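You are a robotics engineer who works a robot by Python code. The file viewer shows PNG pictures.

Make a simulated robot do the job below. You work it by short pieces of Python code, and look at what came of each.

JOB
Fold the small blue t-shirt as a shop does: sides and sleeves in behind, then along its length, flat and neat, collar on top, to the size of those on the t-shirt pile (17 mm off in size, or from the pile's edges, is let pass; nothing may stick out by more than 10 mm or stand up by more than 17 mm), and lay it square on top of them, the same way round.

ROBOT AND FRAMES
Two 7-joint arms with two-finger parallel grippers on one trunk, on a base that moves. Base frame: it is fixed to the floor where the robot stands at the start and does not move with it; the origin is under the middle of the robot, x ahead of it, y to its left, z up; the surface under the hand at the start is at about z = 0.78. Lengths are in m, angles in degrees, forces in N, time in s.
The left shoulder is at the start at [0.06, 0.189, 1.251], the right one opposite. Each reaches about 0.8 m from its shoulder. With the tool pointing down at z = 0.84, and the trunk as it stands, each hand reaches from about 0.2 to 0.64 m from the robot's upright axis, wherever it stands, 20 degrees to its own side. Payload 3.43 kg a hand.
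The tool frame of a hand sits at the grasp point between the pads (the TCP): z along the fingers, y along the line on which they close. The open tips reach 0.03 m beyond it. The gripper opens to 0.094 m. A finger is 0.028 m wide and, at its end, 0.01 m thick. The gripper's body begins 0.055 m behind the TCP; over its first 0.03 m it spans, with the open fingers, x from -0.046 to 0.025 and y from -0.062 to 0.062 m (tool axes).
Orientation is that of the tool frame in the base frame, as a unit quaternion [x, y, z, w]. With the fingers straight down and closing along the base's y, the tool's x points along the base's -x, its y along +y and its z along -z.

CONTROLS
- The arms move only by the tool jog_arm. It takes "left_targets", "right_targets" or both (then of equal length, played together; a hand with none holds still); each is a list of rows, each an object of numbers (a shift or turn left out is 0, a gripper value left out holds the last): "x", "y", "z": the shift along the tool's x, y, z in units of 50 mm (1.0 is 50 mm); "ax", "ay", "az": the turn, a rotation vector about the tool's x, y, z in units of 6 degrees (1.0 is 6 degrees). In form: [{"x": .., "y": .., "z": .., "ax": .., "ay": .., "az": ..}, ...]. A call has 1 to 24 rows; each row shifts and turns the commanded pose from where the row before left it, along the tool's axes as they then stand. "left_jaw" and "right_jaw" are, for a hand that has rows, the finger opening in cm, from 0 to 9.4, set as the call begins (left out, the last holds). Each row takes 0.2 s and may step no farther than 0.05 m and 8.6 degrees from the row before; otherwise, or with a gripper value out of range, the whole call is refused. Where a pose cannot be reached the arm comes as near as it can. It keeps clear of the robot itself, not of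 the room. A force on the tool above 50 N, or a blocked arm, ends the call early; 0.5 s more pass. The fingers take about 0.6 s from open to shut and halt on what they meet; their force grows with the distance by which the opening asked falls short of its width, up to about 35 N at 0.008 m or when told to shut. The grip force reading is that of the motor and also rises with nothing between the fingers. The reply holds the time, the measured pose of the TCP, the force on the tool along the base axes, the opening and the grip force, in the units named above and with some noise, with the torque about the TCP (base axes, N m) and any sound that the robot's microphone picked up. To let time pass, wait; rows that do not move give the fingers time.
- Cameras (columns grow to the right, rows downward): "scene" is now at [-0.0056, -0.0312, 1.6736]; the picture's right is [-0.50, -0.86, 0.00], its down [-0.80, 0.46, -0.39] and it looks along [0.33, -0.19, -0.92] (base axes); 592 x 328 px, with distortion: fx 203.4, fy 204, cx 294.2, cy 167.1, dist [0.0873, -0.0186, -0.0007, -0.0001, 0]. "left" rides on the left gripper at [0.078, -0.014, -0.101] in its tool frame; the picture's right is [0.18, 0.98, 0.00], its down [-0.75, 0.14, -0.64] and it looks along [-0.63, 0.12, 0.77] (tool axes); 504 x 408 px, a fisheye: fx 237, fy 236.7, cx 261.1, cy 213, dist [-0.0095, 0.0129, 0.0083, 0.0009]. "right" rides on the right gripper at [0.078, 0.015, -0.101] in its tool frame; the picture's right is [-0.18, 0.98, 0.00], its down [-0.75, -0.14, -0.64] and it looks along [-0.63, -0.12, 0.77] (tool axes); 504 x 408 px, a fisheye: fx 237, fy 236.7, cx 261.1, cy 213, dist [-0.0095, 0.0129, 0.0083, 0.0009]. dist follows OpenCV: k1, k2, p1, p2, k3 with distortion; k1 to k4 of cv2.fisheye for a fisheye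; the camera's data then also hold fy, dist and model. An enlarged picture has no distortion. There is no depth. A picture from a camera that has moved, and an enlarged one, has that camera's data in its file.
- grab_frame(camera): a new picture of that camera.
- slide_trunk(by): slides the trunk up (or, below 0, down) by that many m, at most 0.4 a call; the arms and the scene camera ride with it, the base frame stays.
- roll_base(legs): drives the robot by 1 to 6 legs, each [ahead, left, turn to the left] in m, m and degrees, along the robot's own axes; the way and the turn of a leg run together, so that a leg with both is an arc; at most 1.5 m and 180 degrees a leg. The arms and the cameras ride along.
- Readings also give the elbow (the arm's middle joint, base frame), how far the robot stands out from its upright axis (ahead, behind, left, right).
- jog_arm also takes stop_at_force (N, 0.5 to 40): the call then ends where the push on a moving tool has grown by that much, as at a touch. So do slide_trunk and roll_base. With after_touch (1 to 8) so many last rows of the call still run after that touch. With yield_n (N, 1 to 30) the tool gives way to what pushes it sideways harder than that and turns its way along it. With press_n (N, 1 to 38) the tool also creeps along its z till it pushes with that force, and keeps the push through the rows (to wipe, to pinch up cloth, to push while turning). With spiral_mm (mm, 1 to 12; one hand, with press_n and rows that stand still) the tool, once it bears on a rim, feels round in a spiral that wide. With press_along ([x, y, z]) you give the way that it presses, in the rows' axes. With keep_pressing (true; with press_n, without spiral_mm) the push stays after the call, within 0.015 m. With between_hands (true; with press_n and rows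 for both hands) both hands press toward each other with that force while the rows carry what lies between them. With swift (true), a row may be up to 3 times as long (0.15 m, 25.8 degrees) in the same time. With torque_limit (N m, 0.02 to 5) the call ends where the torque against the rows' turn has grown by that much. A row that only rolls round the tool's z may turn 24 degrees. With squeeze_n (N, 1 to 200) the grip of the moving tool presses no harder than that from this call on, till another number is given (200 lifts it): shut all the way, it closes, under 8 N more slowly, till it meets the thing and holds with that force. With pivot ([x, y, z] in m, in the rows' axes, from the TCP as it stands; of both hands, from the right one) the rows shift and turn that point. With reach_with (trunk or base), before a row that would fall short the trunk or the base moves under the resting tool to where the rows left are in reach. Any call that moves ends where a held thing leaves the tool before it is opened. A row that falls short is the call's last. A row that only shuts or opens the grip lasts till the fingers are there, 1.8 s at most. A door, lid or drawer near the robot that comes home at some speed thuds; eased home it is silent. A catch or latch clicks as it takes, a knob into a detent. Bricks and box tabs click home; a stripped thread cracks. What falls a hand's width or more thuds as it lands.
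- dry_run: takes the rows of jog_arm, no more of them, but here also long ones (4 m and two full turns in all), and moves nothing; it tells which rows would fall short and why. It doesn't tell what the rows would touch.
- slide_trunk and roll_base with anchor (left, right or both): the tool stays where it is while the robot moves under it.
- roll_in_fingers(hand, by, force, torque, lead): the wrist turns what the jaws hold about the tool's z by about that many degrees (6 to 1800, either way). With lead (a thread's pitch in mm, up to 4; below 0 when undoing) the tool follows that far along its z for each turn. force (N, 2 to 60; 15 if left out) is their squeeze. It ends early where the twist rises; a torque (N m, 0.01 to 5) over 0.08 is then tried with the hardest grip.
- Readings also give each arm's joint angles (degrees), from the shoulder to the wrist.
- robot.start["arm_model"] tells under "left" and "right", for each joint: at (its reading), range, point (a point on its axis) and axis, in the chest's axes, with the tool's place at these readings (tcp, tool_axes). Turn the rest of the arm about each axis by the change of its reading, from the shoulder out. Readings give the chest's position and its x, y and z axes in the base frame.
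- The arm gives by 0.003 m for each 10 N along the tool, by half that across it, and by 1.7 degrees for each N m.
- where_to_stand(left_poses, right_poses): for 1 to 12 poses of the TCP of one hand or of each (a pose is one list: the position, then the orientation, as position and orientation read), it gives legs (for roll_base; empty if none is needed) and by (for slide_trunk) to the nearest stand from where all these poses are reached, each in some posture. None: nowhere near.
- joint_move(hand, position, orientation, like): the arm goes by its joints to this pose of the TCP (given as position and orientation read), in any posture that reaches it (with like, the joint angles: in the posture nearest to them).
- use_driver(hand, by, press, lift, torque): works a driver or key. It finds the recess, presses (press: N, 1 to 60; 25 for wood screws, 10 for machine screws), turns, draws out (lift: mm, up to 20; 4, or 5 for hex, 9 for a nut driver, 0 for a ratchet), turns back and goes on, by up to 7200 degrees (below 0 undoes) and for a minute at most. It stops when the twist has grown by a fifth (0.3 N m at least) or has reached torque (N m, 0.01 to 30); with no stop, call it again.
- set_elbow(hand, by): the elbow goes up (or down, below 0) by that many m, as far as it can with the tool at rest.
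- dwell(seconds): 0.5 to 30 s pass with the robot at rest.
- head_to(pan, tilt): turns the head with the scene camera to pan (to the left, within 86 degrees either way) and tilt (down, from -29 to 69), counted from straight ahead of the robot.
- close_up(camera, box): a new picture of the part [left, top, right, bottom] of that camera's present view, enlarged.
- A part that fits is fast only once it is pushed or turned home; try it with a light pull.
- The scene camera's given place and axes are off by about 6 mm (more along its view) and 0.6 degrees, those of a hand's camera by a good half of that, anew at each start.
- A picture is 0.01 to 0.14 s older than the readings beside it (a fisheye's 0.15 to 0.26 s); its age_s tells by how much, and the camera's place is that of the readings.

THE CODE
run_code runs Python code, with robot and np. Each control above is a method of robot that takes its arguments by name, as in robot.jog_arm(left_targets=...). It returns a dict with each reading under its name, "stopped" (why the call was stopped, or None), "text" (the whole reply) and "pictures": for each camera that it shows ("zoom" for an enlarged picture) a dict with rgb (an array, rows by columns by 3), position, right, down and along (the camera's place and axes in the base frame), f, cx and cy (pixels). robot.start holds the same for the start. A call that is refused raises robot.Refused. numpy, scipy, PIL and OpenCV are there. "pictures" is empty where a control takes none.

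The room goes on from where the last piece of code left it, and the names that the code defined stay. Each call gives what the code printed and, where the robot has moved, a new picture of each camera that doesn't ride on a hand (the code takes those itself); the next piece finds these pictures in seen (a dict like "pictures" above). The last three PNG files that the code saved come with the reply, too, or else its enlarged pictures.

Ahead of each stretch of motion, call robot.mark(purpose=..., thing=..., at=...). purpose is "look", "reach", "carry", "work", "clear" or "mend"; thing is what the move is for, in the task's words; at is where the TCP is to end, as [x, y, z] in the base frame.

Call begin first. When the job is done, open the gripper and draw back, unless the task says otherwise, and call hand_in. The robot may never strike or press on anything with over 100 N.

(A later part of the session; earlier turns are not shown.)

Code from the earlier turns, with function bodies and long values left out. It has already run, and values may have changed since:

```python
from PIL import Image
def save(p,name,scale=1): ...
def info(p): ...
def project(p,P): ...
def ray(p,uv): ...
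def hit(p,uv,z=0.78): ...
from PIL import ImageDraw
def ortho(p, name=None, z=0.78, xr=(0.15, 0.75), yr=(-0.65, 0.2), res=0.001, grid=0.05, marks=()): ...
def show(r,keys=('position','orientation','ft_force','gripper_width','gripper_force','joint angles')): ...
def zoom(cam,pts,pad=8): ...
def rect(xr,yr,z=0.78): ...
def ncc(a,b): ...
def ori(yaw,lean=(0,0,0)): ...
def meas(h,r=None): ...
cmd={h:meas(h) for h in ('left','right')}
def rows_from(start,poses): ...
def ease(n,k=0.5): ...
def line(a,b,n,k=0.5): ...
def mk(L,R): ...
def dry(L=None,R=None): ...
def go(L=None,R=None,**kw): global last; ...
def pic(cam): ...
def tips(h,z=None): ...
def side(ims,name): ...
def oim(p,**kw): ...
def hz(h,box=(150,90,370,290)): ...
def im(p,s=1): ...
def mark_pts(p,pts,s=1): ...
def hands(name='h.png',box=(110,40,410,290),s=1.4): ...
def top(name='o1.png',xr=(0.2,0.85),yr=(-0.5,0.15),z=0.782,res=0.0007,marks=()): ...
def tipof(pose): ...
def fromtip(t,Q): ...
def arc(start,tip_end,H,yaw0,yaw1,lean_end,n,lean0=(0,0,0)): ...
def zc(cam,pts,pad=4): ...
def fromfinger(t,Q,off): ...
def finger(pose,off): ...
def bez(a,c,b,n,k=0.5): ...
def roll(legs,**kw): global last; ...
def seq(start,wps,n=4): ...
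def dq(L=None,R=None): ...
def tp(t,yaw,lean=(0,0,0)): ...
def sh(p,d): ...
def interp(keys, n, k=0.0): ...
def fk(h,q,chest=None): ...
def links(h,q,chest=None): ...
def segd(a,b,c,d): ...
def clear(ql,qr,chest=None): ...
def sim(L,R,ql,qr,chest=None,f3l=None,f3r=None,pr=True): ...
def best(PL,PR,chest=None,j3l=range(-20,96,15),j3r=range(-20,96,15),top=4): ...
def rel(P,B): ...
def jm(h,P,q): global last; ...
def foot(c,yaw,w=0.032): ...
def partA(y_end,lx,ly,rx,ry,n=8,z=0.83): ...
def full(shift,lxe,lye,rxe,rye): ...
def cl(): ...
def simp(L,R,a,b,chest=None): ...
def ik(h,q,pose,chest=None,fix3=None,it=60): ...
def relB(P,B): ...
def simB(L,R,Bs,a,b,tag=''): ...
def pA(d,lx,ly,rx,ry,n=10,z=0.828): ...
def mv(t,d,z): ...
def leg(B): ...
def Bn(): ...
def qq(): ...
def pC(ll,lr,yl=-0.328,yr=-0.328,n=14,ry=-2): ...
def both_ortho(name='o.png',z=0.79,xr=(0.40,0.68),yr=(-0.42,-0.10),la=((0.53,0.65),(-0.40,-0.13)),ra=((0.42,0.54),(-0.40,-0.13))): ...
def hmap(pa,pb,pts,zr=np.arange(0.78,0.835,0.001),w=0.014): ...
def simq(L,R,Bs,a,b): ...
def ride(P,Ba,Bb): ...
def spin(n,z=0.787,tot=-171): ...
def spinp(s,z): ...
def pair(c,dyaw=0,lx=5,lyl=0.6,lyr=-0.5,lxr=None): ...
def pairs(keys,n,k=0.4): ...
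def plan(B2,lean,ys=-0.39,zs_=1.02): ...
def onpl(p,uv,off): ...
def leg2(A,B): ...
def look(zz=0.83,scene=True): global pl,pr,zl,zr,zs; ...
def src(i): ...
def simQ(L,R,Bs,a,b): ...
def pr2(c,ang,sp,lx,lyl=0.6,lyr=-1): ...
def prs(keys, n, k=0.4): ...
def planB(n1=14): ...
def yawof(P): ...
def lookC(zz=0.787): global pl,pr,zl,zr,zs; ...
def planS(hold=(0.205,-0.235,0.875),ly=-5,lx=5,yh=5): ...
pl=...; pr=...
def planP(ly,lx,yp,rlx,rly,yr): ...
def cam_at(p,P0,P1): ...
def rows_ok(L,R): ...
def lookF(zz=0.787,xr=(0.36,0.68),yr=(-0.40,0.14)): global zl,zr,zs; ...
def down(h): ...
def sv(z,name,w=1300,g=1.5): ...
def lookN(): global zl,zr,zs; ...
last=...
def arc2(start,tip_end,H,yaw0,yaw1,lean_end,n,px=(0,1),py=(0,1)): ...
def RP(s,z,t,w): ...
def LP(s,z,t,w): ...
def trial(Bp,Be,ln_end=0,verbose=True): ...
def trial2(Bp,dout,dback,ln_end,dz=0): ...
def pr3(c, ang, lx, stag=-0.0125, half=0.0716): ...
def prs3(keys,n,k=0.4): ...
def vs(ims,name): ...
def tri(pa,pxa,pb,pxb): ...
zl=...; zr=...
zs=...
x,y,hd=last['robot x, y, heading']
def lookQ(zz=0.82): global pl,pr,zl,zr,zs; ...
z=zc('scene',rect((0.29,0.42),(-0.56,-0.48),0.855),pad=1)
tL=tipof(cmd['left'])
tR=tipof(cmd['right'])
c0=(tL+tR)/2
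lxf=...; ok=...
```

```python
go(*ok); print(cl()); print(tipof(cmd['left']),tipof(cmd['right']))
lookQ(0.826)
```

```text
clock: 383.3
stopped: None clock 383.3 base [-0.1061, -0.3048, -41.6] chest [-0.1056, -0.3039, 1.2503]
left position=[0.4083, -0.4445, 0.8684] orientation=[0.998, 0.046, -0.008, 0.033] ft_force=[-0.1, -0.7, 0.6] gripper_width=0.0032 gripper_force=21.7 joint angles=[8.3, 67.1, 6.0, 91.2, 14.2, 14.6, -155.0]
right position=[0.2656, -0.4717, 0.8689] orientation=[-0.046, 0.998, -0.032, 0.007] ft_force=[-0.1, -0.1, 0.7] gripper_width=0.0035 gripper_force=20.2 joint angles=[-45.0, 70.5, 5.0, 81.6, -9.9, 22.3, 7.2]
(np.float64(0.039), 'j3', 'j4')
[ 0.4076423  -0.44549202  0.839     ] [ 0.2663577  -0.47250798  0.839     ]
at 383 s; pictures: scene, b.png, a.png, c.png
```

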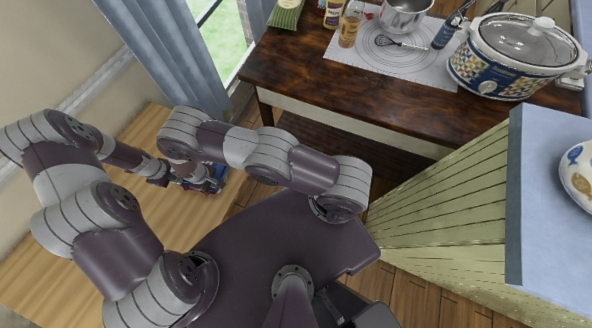

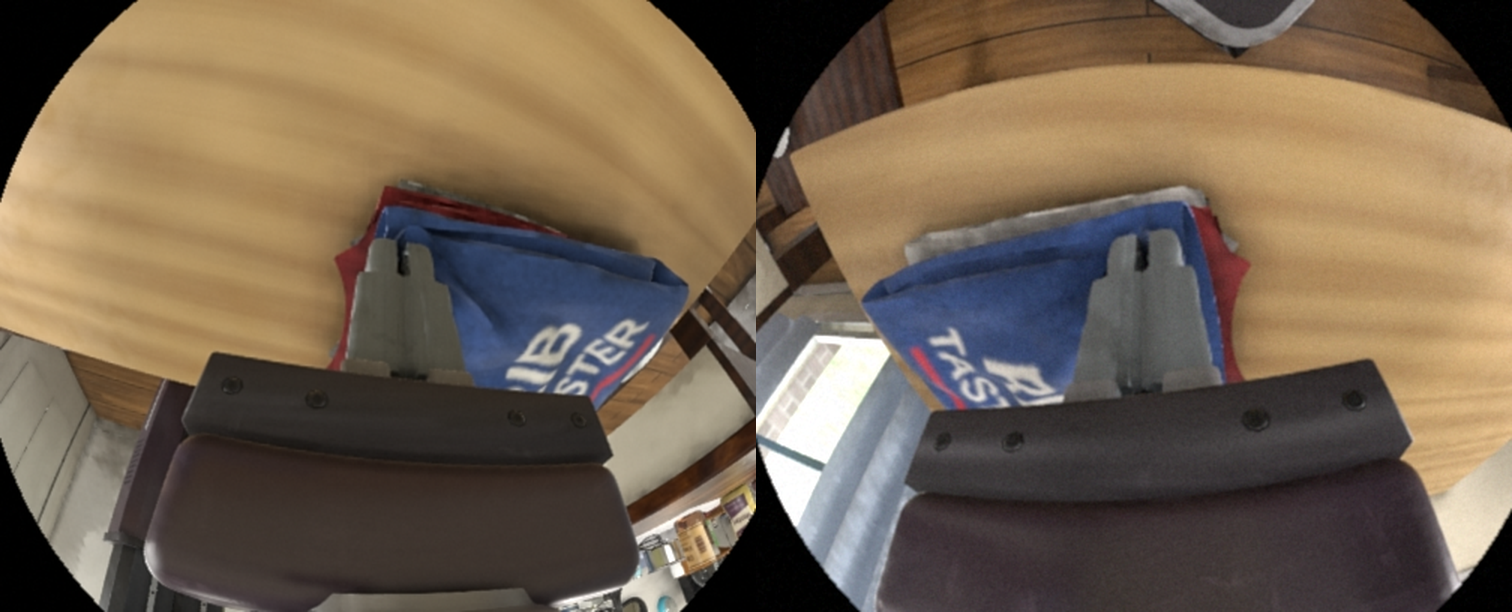

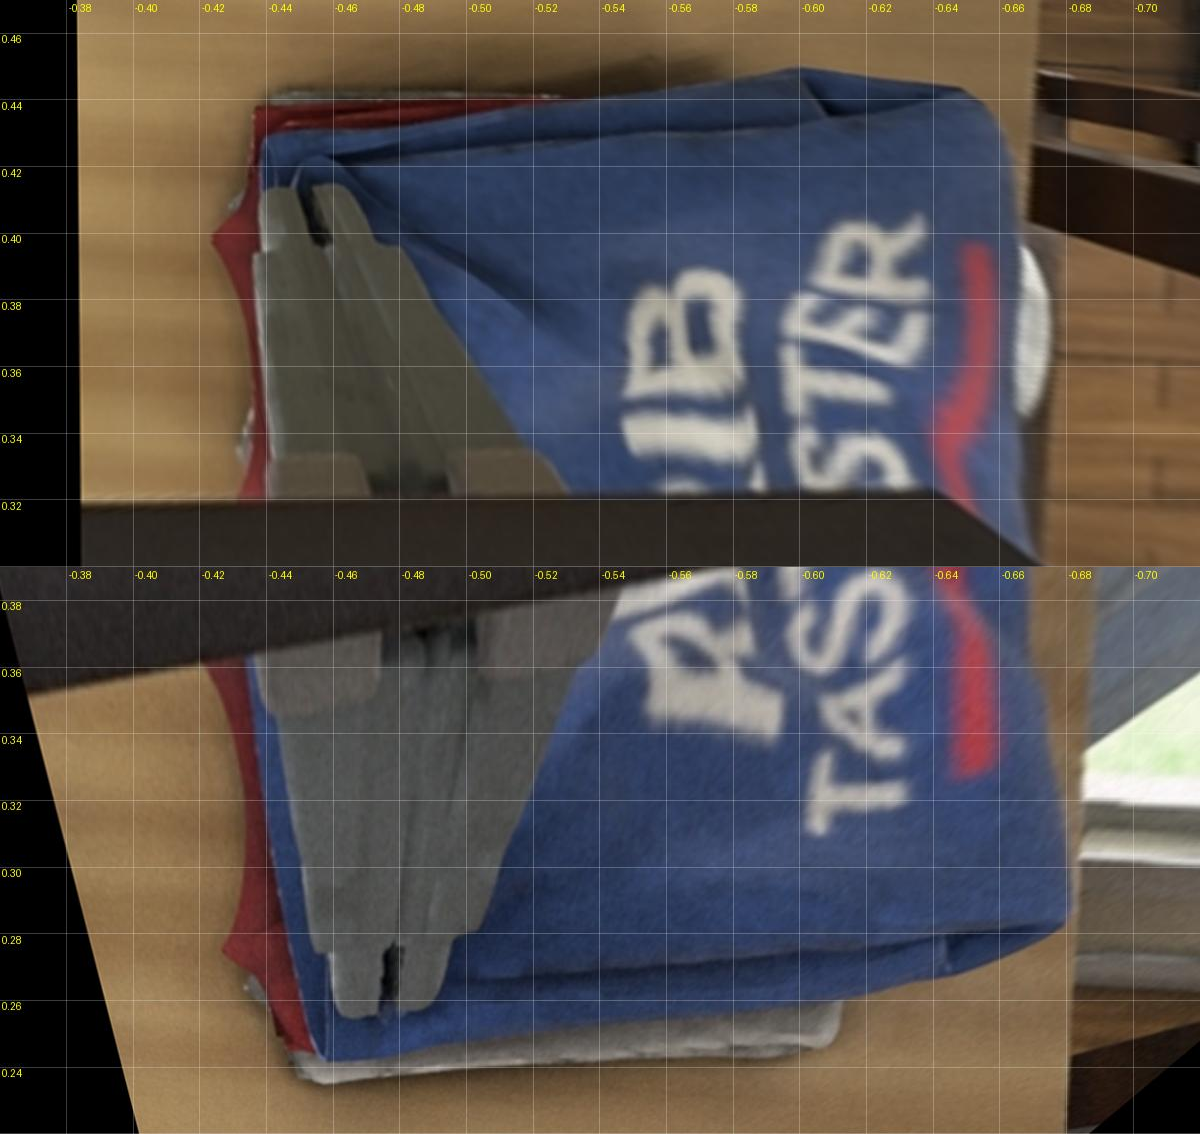

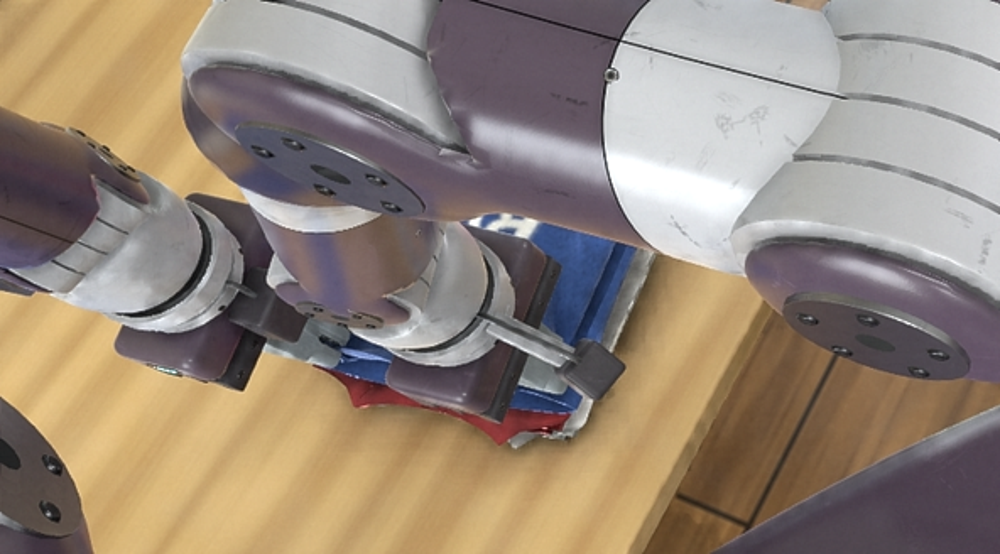

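```python
for h in cmd: cmd[h]=meas(h)
fl=finger(cmd['left'],0.0066); fr=finger(cmd['right'],-0.0067); print(fl,fr)
d=np.array([-0.094,0.9956,0])
def LP(s,z,t,w):
    p=fl+d*s; p[2]=z; return fromfinger(p,ori(-174.6,(t,0.6,0)),w/2+0.005)
def RP(s,z,t,w):
    p=fr+d*s; p[2]=z; return fromfinger(p,ori(5.4,(t,-1,0)),-(w/2+0.005))
seq_=[(0,0.838,-3,0.010),(0,0.837,-1,0.017),(0.001,0.836,1,0.020),(0.003,0.8345,3,0.020),(0.009,0.8335,5,0.020),(0.016,0.833,6,0.020),(0.023,0.833,6,0.020),(0.030,0.834,6,0.020),(0.035,0.840,6,0.020),(0.037,0.858,6,0.020),(0.034,0.885,6,0.020),(0.025,0.905,6,0.020)]
L=[LP(*s) for s in seq_]; R=[RP(*s) for s in seq_]
q=simQ(L,R,Bn(),*qq()); t=dq(L,R); print(t[:200],q[0].round(),q[1].round(),q[2:])
if 'every row' in t and q[2]>10:
    robot.mark(purpose='clear',thing='small blue t-shirt: its shoulders',at=[float(v) for v in R[-1][0]])
    go(L,R,left_jaw=2.0,right_jaw=2.0,squeeze_n=200); print(cl())
    lookQ(0.835)
```

```text
[ 0.40852167 -0.45305724  0.83889941] [ 0.26672055 -0.48025626  0.83939704]
every row is in reach [   7.   58.    3.   98.  -11.   25. -130.] [-44.  60.   4.  89.  14.  26. -16.] (37, 0.0001, 20)
clock: 386.8
stopped: None clock 386.8 base [-0.1061, -0.3048, -41.6] chest [-0.1057, -0.3039, 1.2503]
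left position=[0.4042, -0.4164, 0.9365] orientation=[0.997, 0.047, -0.002, -0.053] ft_force=[0.3, -0.8, 0.3] gripper_width=0.0203 gripper_force=0.0 joint angles=[7.1, 56.7, 4.6, 98.4, -11.4, 24.5, -129.5]
right position=[0.2626, -0.4432, 0.9359] orientation=[-0.048, 0.998, 0.05, 0.011] ft_force=[-0.5, 0.0, -0.5] gripper_width=0.0203 gripper_force=0.0 joint angles=[-44.4, 59.4, 5.3, 88.9, 13.3, 25.6, -14.8]
(np.float64(0.052), 'body', 'body')
at 387 s; pictures: scene, b.png, a.png, c.png
```

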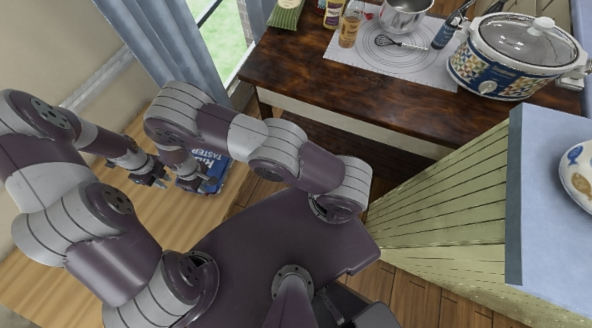

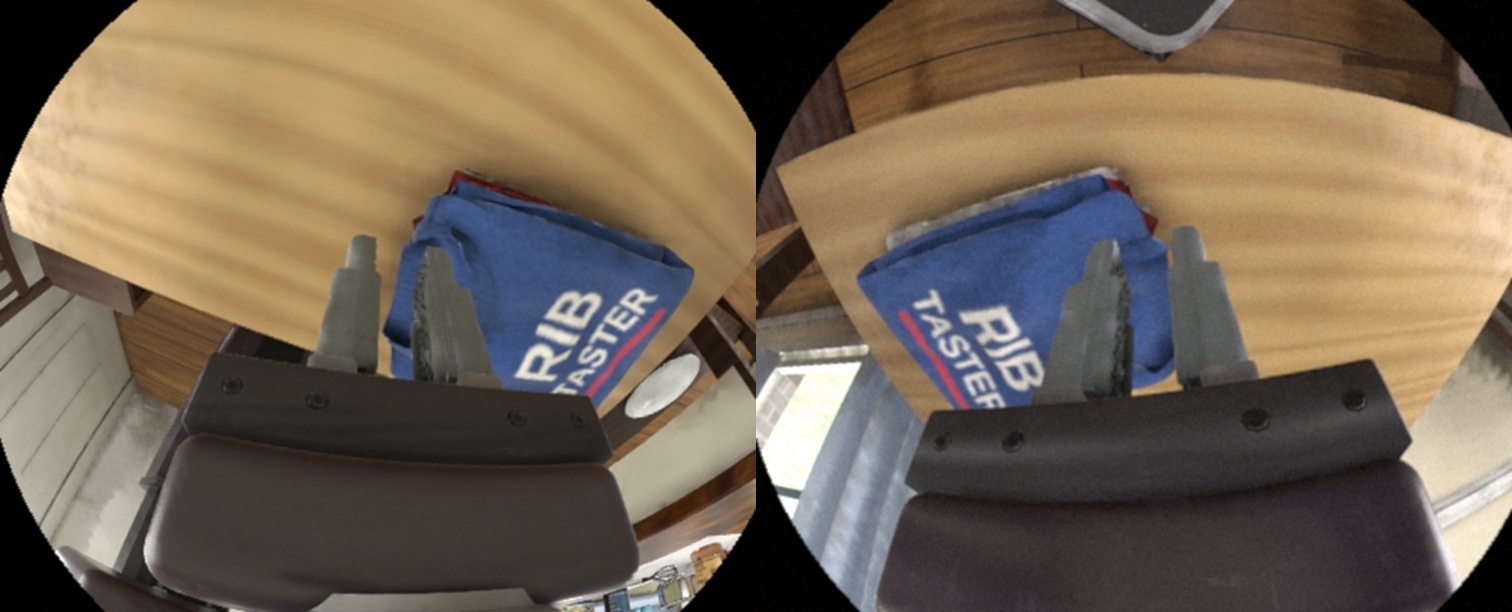

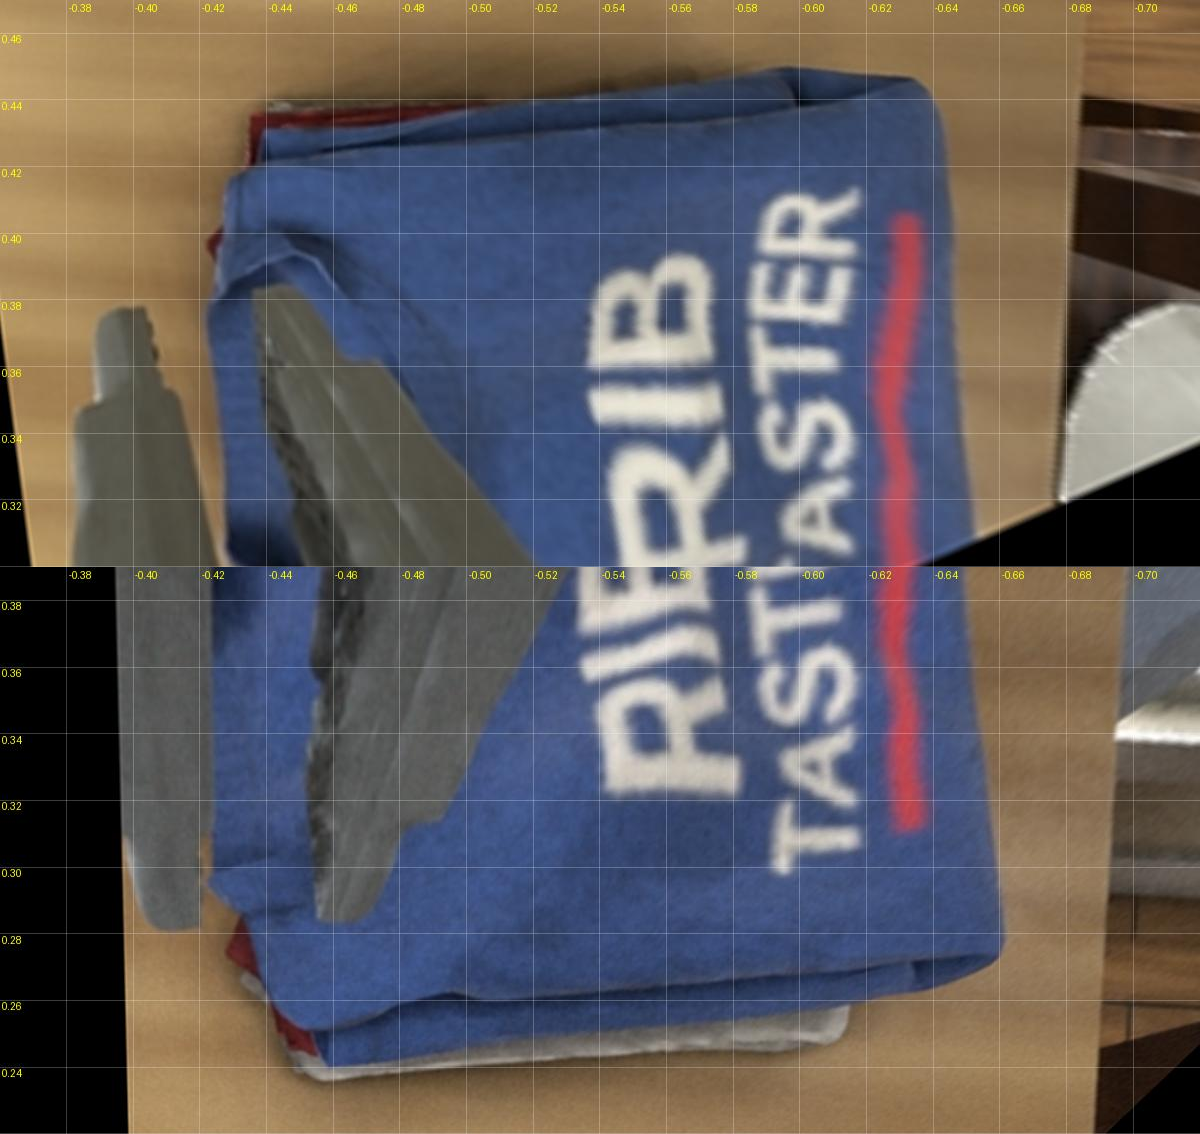

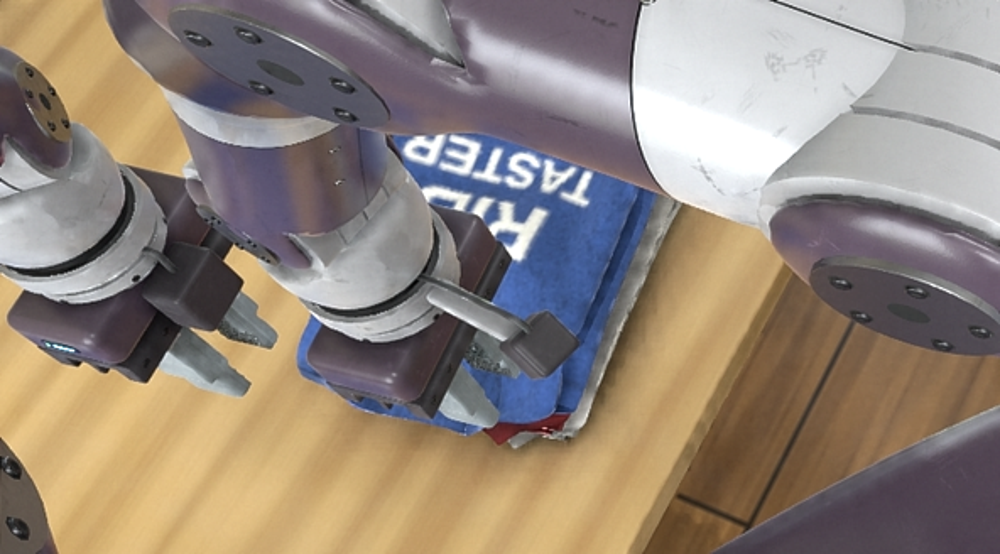

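```python
import cv2
def tiles(cam,xr,yr,zz,nx=3,ny=3):
    out=[]
    xs=np.linspace(*xr,nx+1); ys=np.linspace(*yr,ny+1)
    for i in range(nx):
        for j in range(ny):
            try: out.append(zc(cam,rect((xs[i]-0.012,xs[i+1]+0.012),(ys[j]-0.012,ys[j+1]+0.012),zz)))
            except Exception as e: pass
    return out
def mosaic(T,z,xr,yr,res,off=(0,0)):
    xs=np.arange(xr[1],xr[0],-res); ys=np.arange(yr[1],yr[0],-res)
    X,Y=np.meshgrid(xs,ys,indexing='ij'); P=np.stack([X+off[0],Y+off[1],np.full_like(X,z)],-1)
    acc=np.zeros(X.shape+(3,),np.float32); W=np.zeros(X.shape,np.float32)
    for p in T:
        uv=project(p,P).astype(np.float32); h,w=p['rgb'].shape[:2]
        m=np.clip(np.minimum(np.minimum(uv[...,0],w-1-uv[...,0]),np.minimum(uv[...,1],h-1-uv[...,1])),0,60)*((P-p['position'])@p['along']>0)
        m=(m*(p['f']/500)**2).astype(np.float32)
        acc+=cv2.remap(p['rgb'].astype(np.float32),uv[...,0],uv[...,1],cv2.INTER_LINEAR)*m[...,None]; W+=m
    return acc/np.maximum(W,1e-6)[...,None]
XR=(0.23,0.46); YR=(-0.67,-0.40)
TL=tiles('left',XR,YR,0.835); TR=tiles('right',XR,YR,0.835); print(len(TL),len(TR),[int(p['f']) for p in TL])
def hp(I,s1=1.0,s2=8):
    g=np.log(I.mean(-1)+5); return cv2.GaussianBlur(g,(0,0),s1)-cv2.GaussianBlur(g,(0,0),s2)
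def ncc(a,b,s):
    f=lambda x:cv2.GaussianBlur(x,(0,0),s); return f(a*b)/np.sqrt(f(a*a)*f(b*b)+1e-12)
def sweep(TA,TB,offB,zs_=np.arange(0.812,0.872,0.0015),res=0.0006,s=10,xr=XR,yr=YR):
    C=[]
    for z in zs_:
        a=hp(mosaic(TA,z,xr,yr,res)); b=hp(mosaic(TB,z,xr,yr,res,offB))
        a=np.tanh(a/0.03); b=np.tanh(b/0.03); C.append(ncc(a,b,s))
    C=np.array(C); return zs_[C.argmax(0)],C.max(0)
for dy in (0,0.002,0.004,0.006):
    Z,Cm=sweep(TL,TR,(0,dy),zs_=np.arange(0.825,0.855,0.002)); print(dy,Cm[100:300,200:380].mean().round(3),np.median(Z[100:300,200:380]))
```

```text
9 9 [809, 894, 979, 666, 736, 790, 489, 513, 557]
0 0.614 0.845
0.002 0.526 0.843
0.004 0.429 0.837
0.006 0.367 0.835
at 387 s; pictures: 1222_zoom.png, 1224_zoom.png, 1226_zoom.png
```

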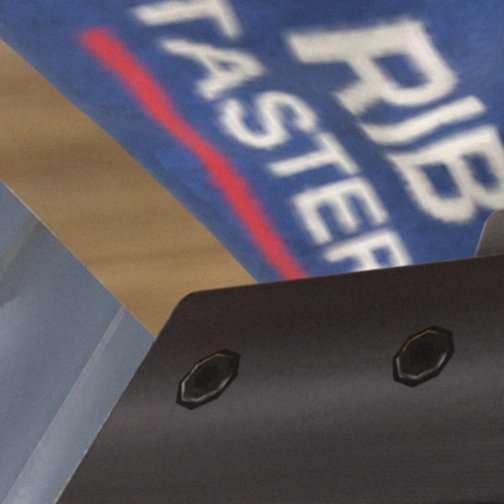

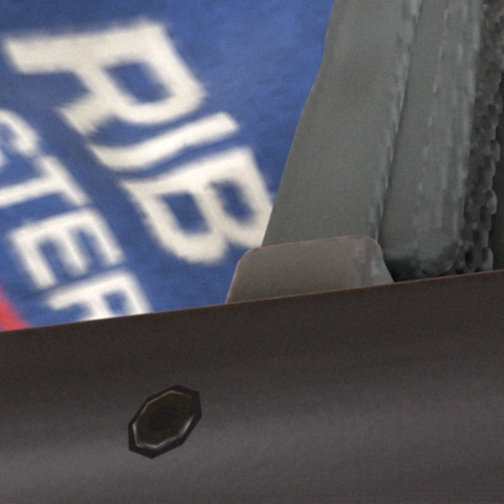

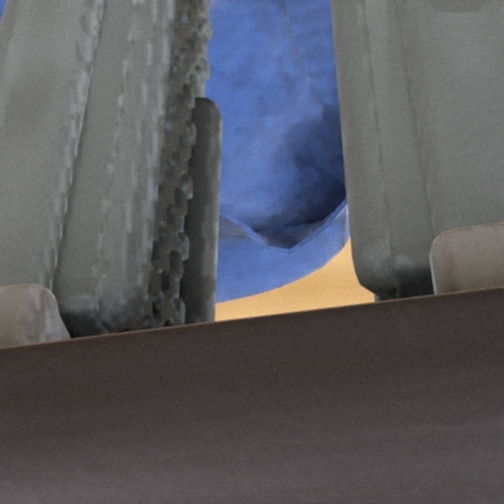

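```python
best=None
for dy in (-0.003,-0.002,-0.001,0,0.001):
    Z,Cm=sweep(TL,TR,(0,dy),zs_=np.arange(0.829,0.857,0.002)); s=Cm[100:300,200:380].mean(); print(dy,s.round(3))
    if best is None or s>best[0]: best=(s,dy)
Z,Cm=sweep(TL,TR,(0,best[1]),s=11)
def showZ(Z,Cm,base,name,res=0.0006,xr=XR,yr=YR,th=0.45,lo=0.82,hi=0.86):
    col=cv2.applyColorMap(np.clip((Z-lo)/(hi-lo)*255,0,255).astype(np.uint8),cv2.COLORMAP_TURBO)[...,::-1].astype(float)
    m=(Cm>th)[...,None]; I=np.where(m,0.7*col+0.3*base,0.6*base)
    I=Image.fromarray(np.clip(I,0,255).astype(np.uint8)).resize((I.shape[1]*3,I.shape[0]*3)); D=ImageDraw.Draw(I)
    for i in range(12,Z.shape[0],25):
        for j in range(12,Z.shape[1],25):
            if Cm[i,j]>th: D.text((j*3-8,i*3-5),'%d'%round((Z[i,j]-0.8)*1000),fill=(255,255,255))
    for x in np.arange(np.ceil(xr[0]/0.02)*0.02,xr[1],0.02): D.text((2,(xr[1]-x)/res*3),f'{x:.2f}',fill=(255,255,0))
    for y in np.arange(np.ceil(yr[0]/0.02)*0.02,yr[1],0.02): D.text(((yr[1]-y)/res*3,2),f'{y:.2f}',fill=(255,255,0))
    I.save(name)
showZ(Z,Cm,mosaic(TL,0.842,XR,YR,0.0006),'a.png')
zz=zc('left',rect((0.41,0.46),(-0.66,-0.42),0.825)); sv(zz,'b.png',1100,1.6)
zz=zc('right',rect((0.235,0.28),(-0.67,-0.43),0.825)); sv(zz,'c.png',1100,1.7)
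```

```text
-0.003 0.581
-0.002 0.618
-0.001 0.633
0 0.613
0.001 0.571
at 387 s; pictures: a.png, b.png, c.png
```

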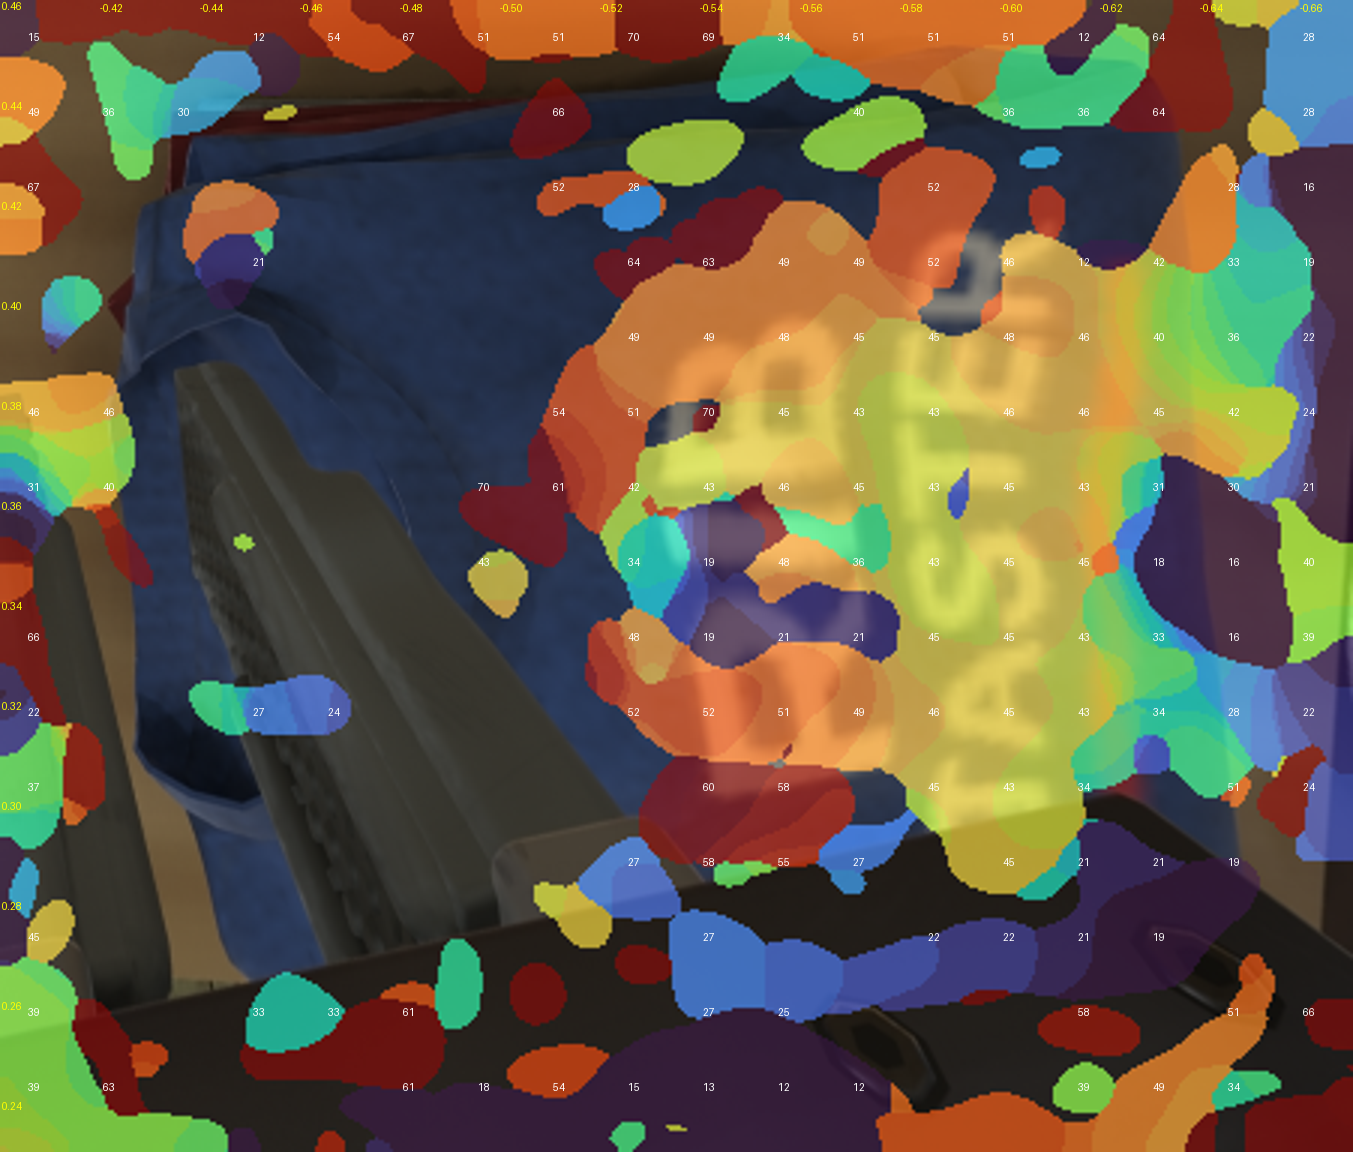

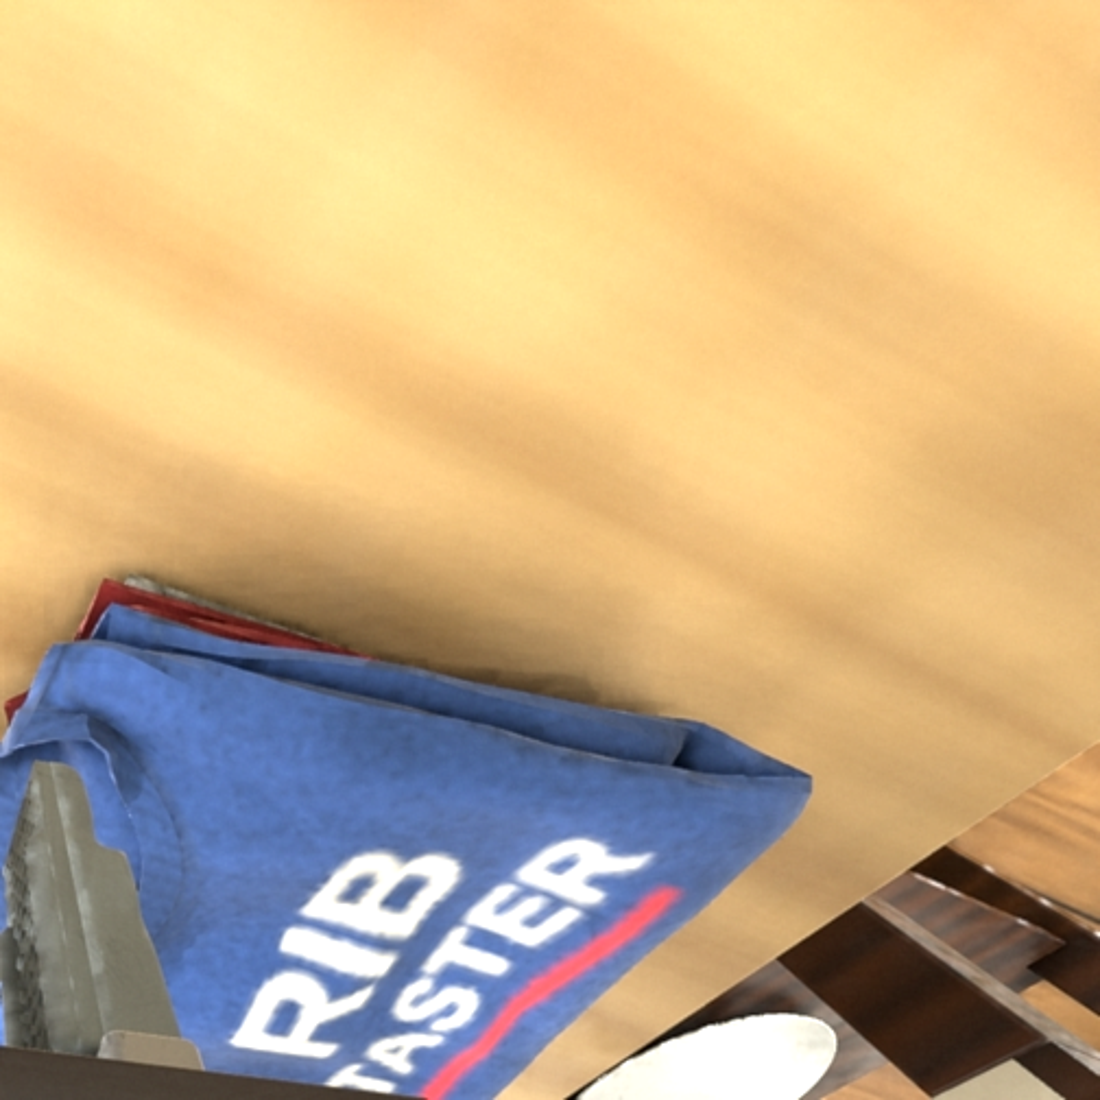

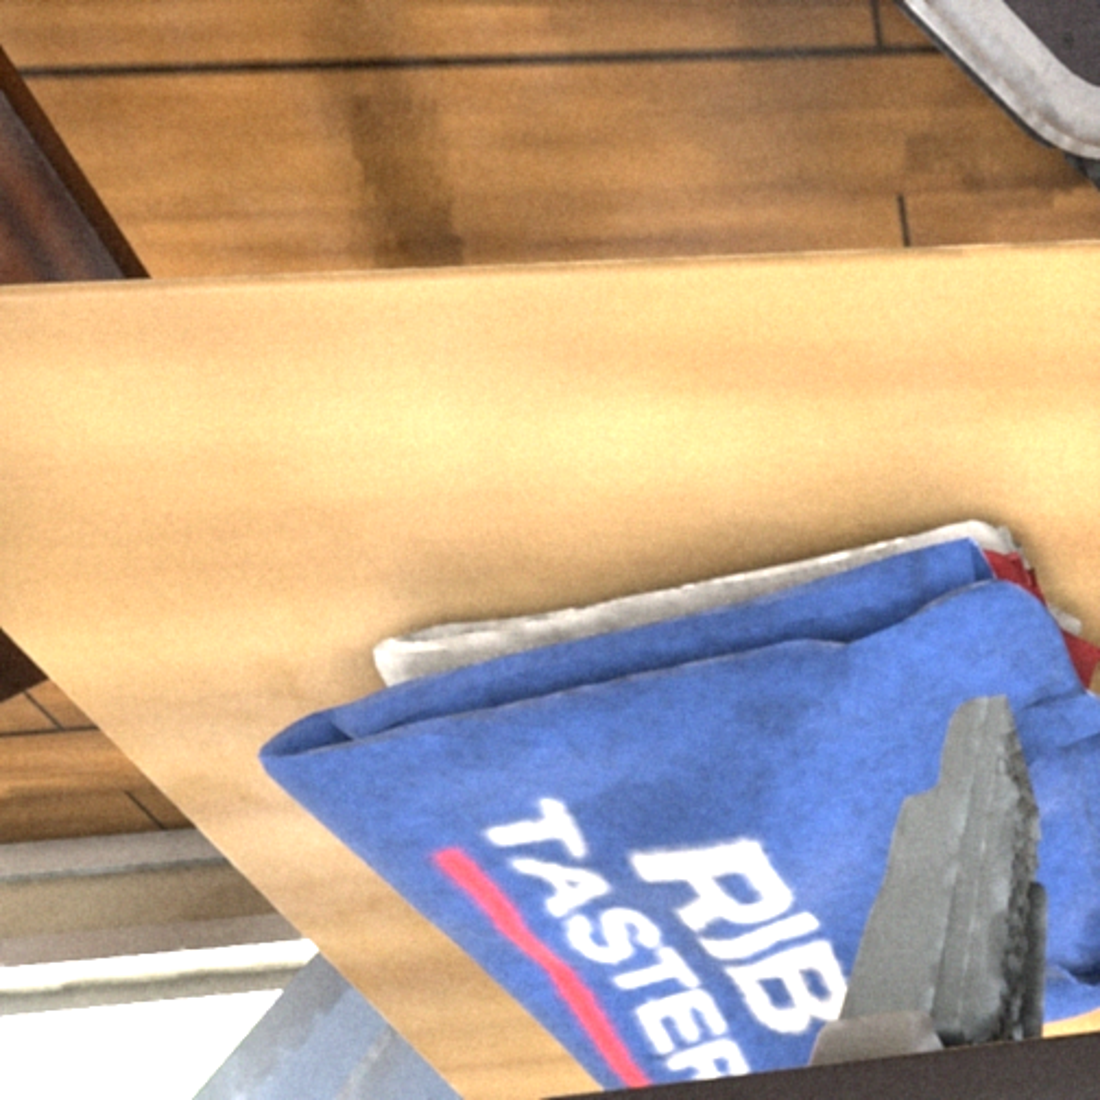

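```python
xr_=(0.25,0.42); yr_=(-0.37,-0.24)
TL2=tiles('left',xr_,yr_,0.78,2,2); TR2=tiles('right',xr_,yr_,0.78,2,2)
for z in np.arange(0.770,0.796,0.002):
    a=hp(mosaic(TL2,z,xr_,yr_,0.0006),3,25); b=hp(mosaic(TR2,z,xr_,yr_,0.0006,(0,-0.001)),3,25)
    a=a[30:-30,40:-20]; b=b[30:-30,40:-20]
    print(round(z,3),round(float((a*b).sum()/np.sqrt((a*a).sum()*(b*b).sum())),3))
side([Image.fromarray(mosaic(T,0.782,xr_,yr_,0.0003).astype(np.uint8)) for T in (TL2,TR2)],'a.png')
```

```text
0.77 0.507
0.772 0.672
0.774 0.785
0.776 0.826
0.778 0.781
0.78 0.655
0.782 0.463
0.784 0.226
0.786 -0.028
0.788 -0.267
0.79 -0.467
0.792 -0.604
0.794 -0.657
0.796 -0.615
at 387 s; pictures: a.png
```

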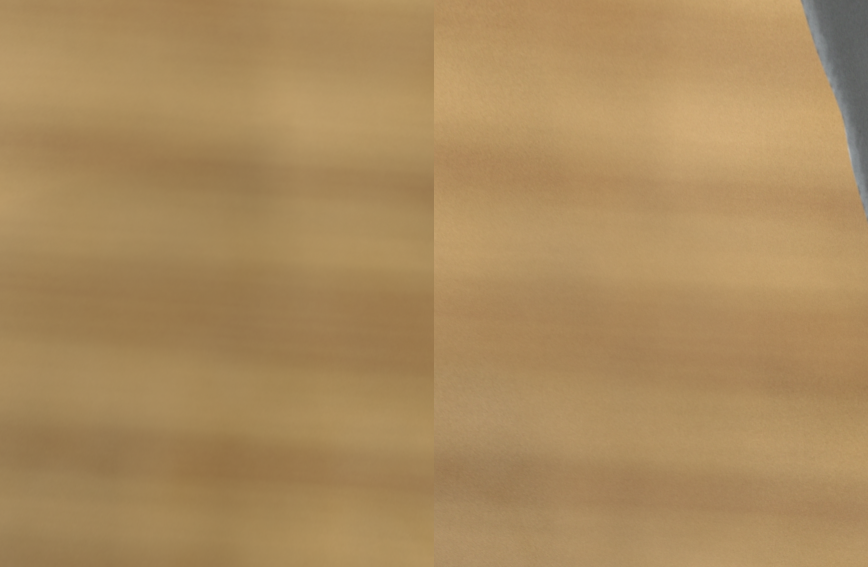

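```python
for h in cmd: cmd[h]=meas(h)
hl,hr=pr3([0.352,-0.60,0.895],5.4,0,0.0,0.070)
L=line(cmd['left'],hl,9,0.6); R=line(cmd['right'],hr,9,0.6)
q=simQ(L,R,Bn(),*qq()); t=dq(L,R); print(t[:200],q[0].round(),q[1].round(),q[2:])
TL0,TR0=TL,TR
if 'every row' in t and q[2]>10:
    robot.mark(purpose='reach',thing='small blue t-shirt: pat it flat',at=[float(v) for v in hr[0]])
    go(L,R,left_jaw=0.0,right_jaw=0.0); print(cl())
    TL=tiles('left',XR,YR,0.84); TR=tiles('right',XR,YR,0.84)
    side([Image.fromarray(np.clip(mosaic(T,0.843,XR,YR,0.00036)*1.35,0,255).astype(np.uint8)) for T in (TL,TR)],'b.png')
    Z,Cm=sweep(TL,TR,(0,-0.001),zs_=np.arange(0.82,0.868,0.0015),s=14)
    showZ(Z,Cm,mosaic(TL,0.842,XR,YR,0.0006),'a.png',th=0.35)
    zs=zc('scene',rect((0.22,0.46),(-0.68,-0.40),0.83),pad=1); sv(zs,'c.png',1100,1.4)
```

```text
every row is in reach [  -6.   79.   -7.   63.    1.   45. -128.] [-27.  67.   2.  79.   1.  32. -21.] (49, 0.0, 9)
clock: 389.7
stopped: None clock 389.7 base [-0.1061, -0.3048, -41.6] chest [-0.1056, -0.3052, 1.2504]
left position=[0.4229, -0.5929, 0.9258] orientation=[0.999, 0.048, -0.004, 0.001] ft_force=[-0.1, -0.5, -0.1] gripper_width=0.0 gripper_force=25.7 joint angles=[-5.5, 77.0, -5.2, 63.9, 0.5, 44.3, -127.7]
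right position=[0.282, -0.6058, 0.9247] orientation=[-0.049, 0.999, 0.0, 0.006] ft_force=[0.3, -0.5, -0.2] gripper_width=0.0 gripper_force=24.4 joint angles=[-27.2, 65.9, 3.0, 78.2, 0.5, 32.0, -20.5]
(np.float64(0.049), 'body', 'body')
at 390 s; pictures: scene, b.png, a.png, c.png
```

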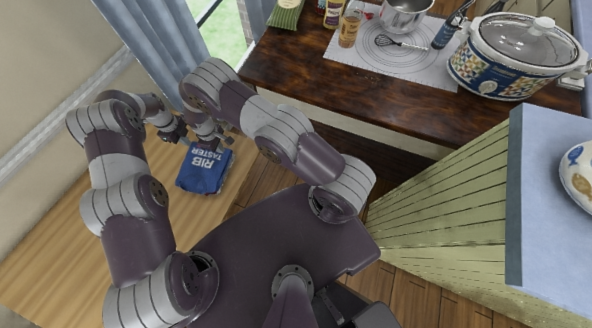

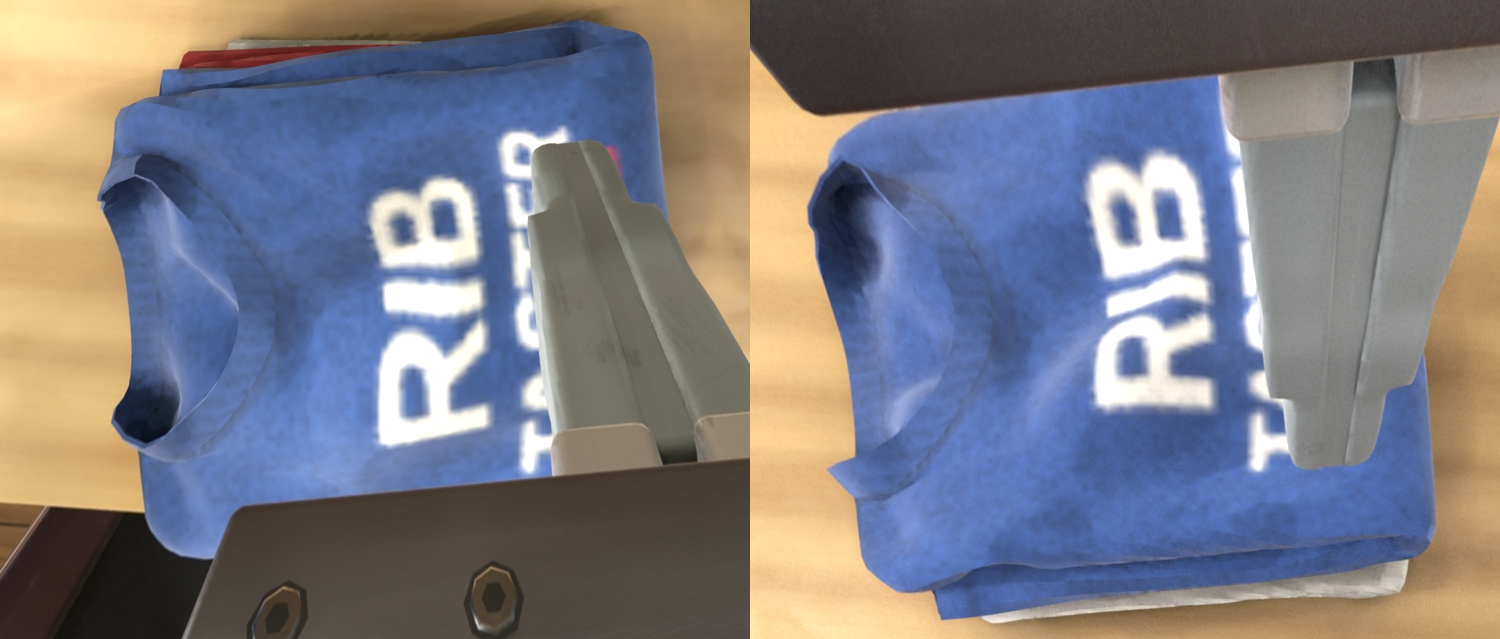

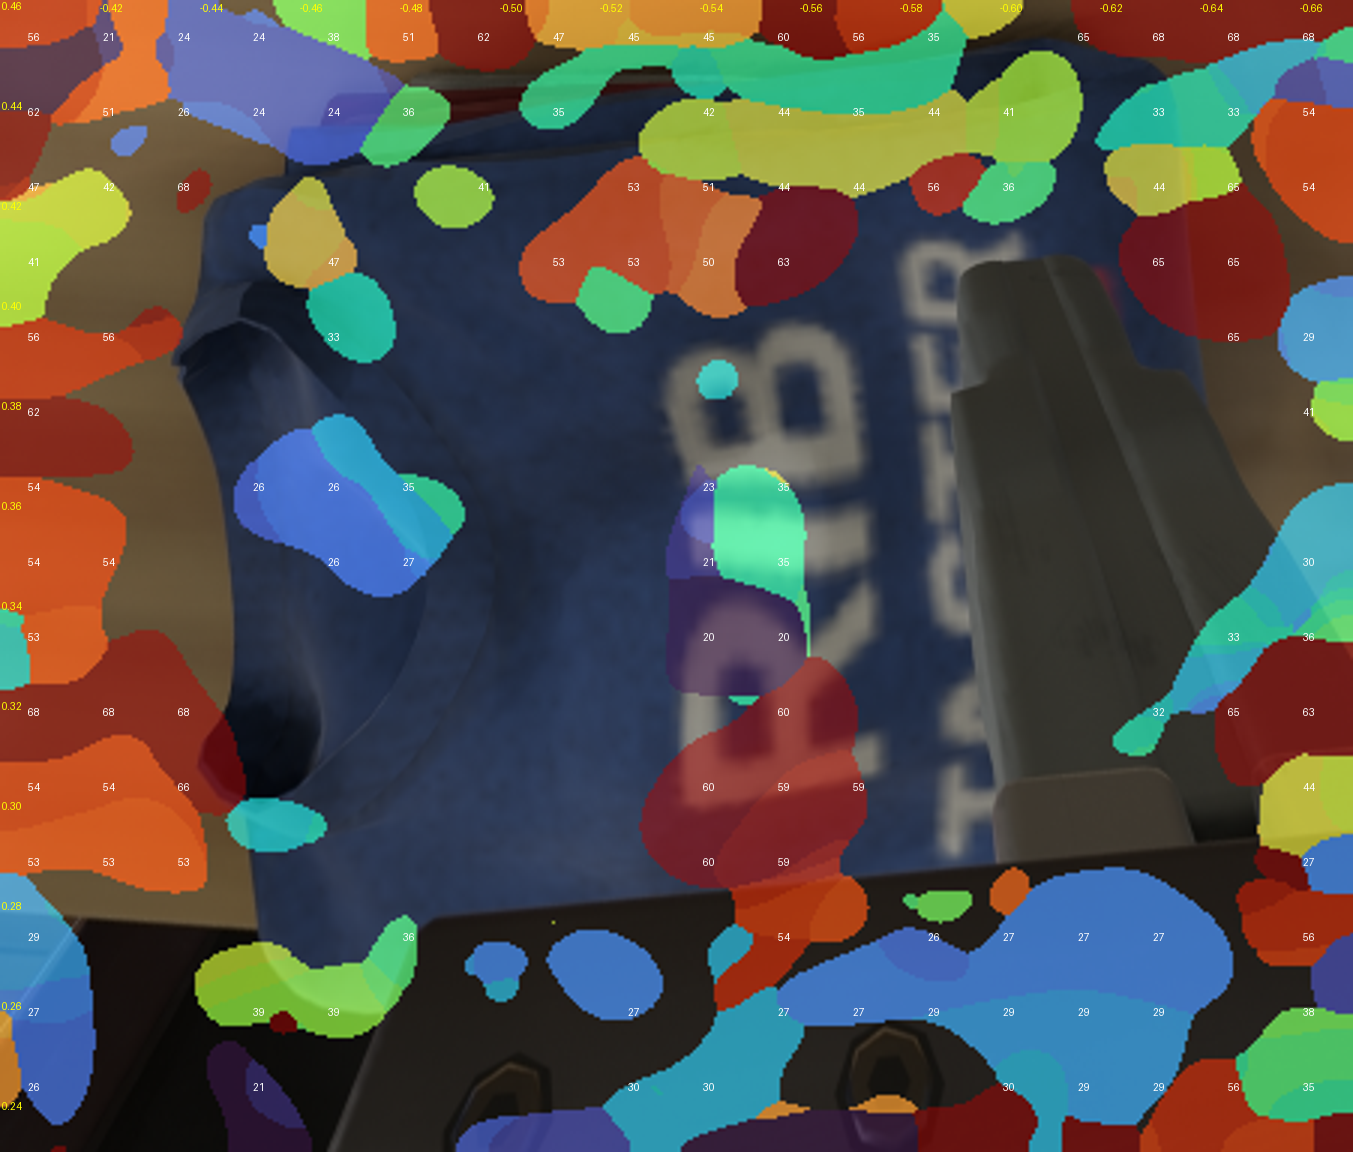

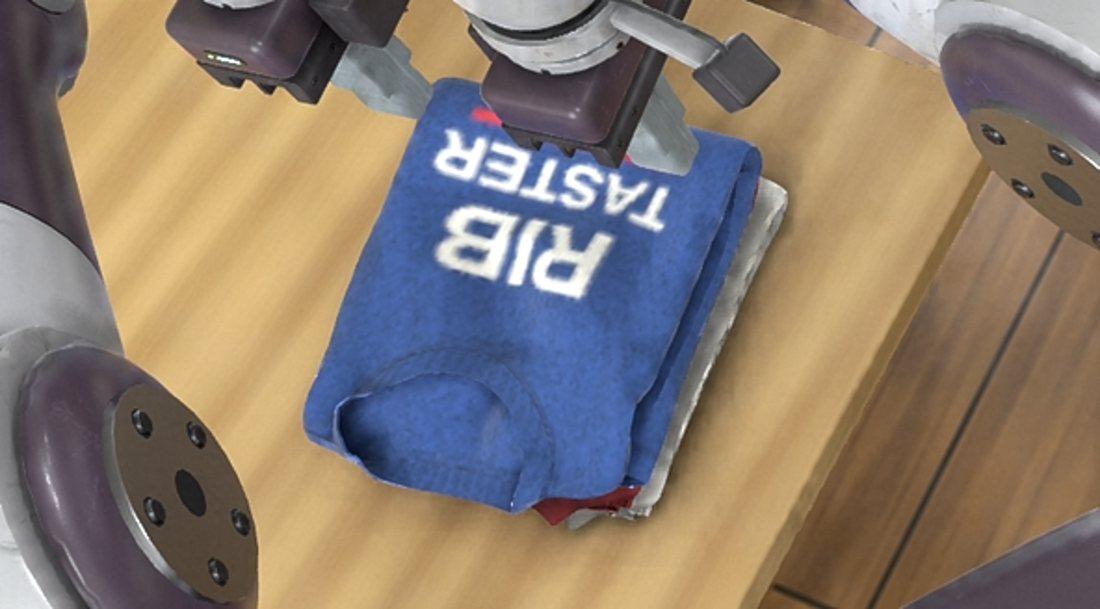

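```python
best=None
for dy in (-0.007,-0.006,-0.005,-0.004,-0.003,0.002,0.003,0.004):
    Z,Cm=sweep(TL,TR,(0,dy),zs_=np.arange(0.837,0.861,0.002)); s=Cm[110:270,215:290].mean(); print(dy,s.round(3))
    if best is None or s>best[0]: best=(s,dy)
Z,Cm=sweep(TL,TR,(0,best[1]),zs_=np.arange(0.822,0.868,0.0015),s=12)
showZ(Z,Cm,mosaic(TL,0.845,XR,YR,0.0006),'a.png',th=0.33)
xr_=(0.25,0.43); yr_=(-0.60,-0.40)
def gridim(A,xr,yr,res,g=1.4):
    I=Image.fromarray(np.clip(A*g,0,255).astype(np.uint8)); D=ImageDraw.Draw(I,'RGBA')
    for x in np.arange(np.ceil(xr[0]/0.01)*0.01,xr[1],0.01):
        v=(xr[1]-x)/res; D.line([(0,v),(I.width,v)],fill=(255,255,255,35)); D.text((2,v),f'{x:.2f}',fill=(255,255,0))
    for y in np.arange(np.ceil(yr[0]/0.02)*0.02,yr[1],0.02):
        u=(yr[1]-y)/res; D.line([(u,0),(u,I.height)],fill=(255,255,255,35)); D.text((u+2,2),f'{y:.2f}',fill=(255,255,0))
    return I
side([gridim(mosaic(TL,0.845,xr_,yr_,0.00025),xr_,yr_,0.00025),gridim(mosaic(TR,0.845,xr_,yr_,0.00025,(0,best[1])),xr_,yr_,0.00025)],'b.png')
print(TL[0]['position'],TR[0]['position'])
```

```text
-0.007 0.412
-0.006 0.402
-0.005 0.377
-0.004 0.341
-0.003 0.311
0.002 0.317
0.003 0.345
0.004 0.381
[ 0.5002 -0.5715  1.0258] [ 0.2015 -0.599   1.0243]
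at 390 s; pictures: a.png, b.png
```

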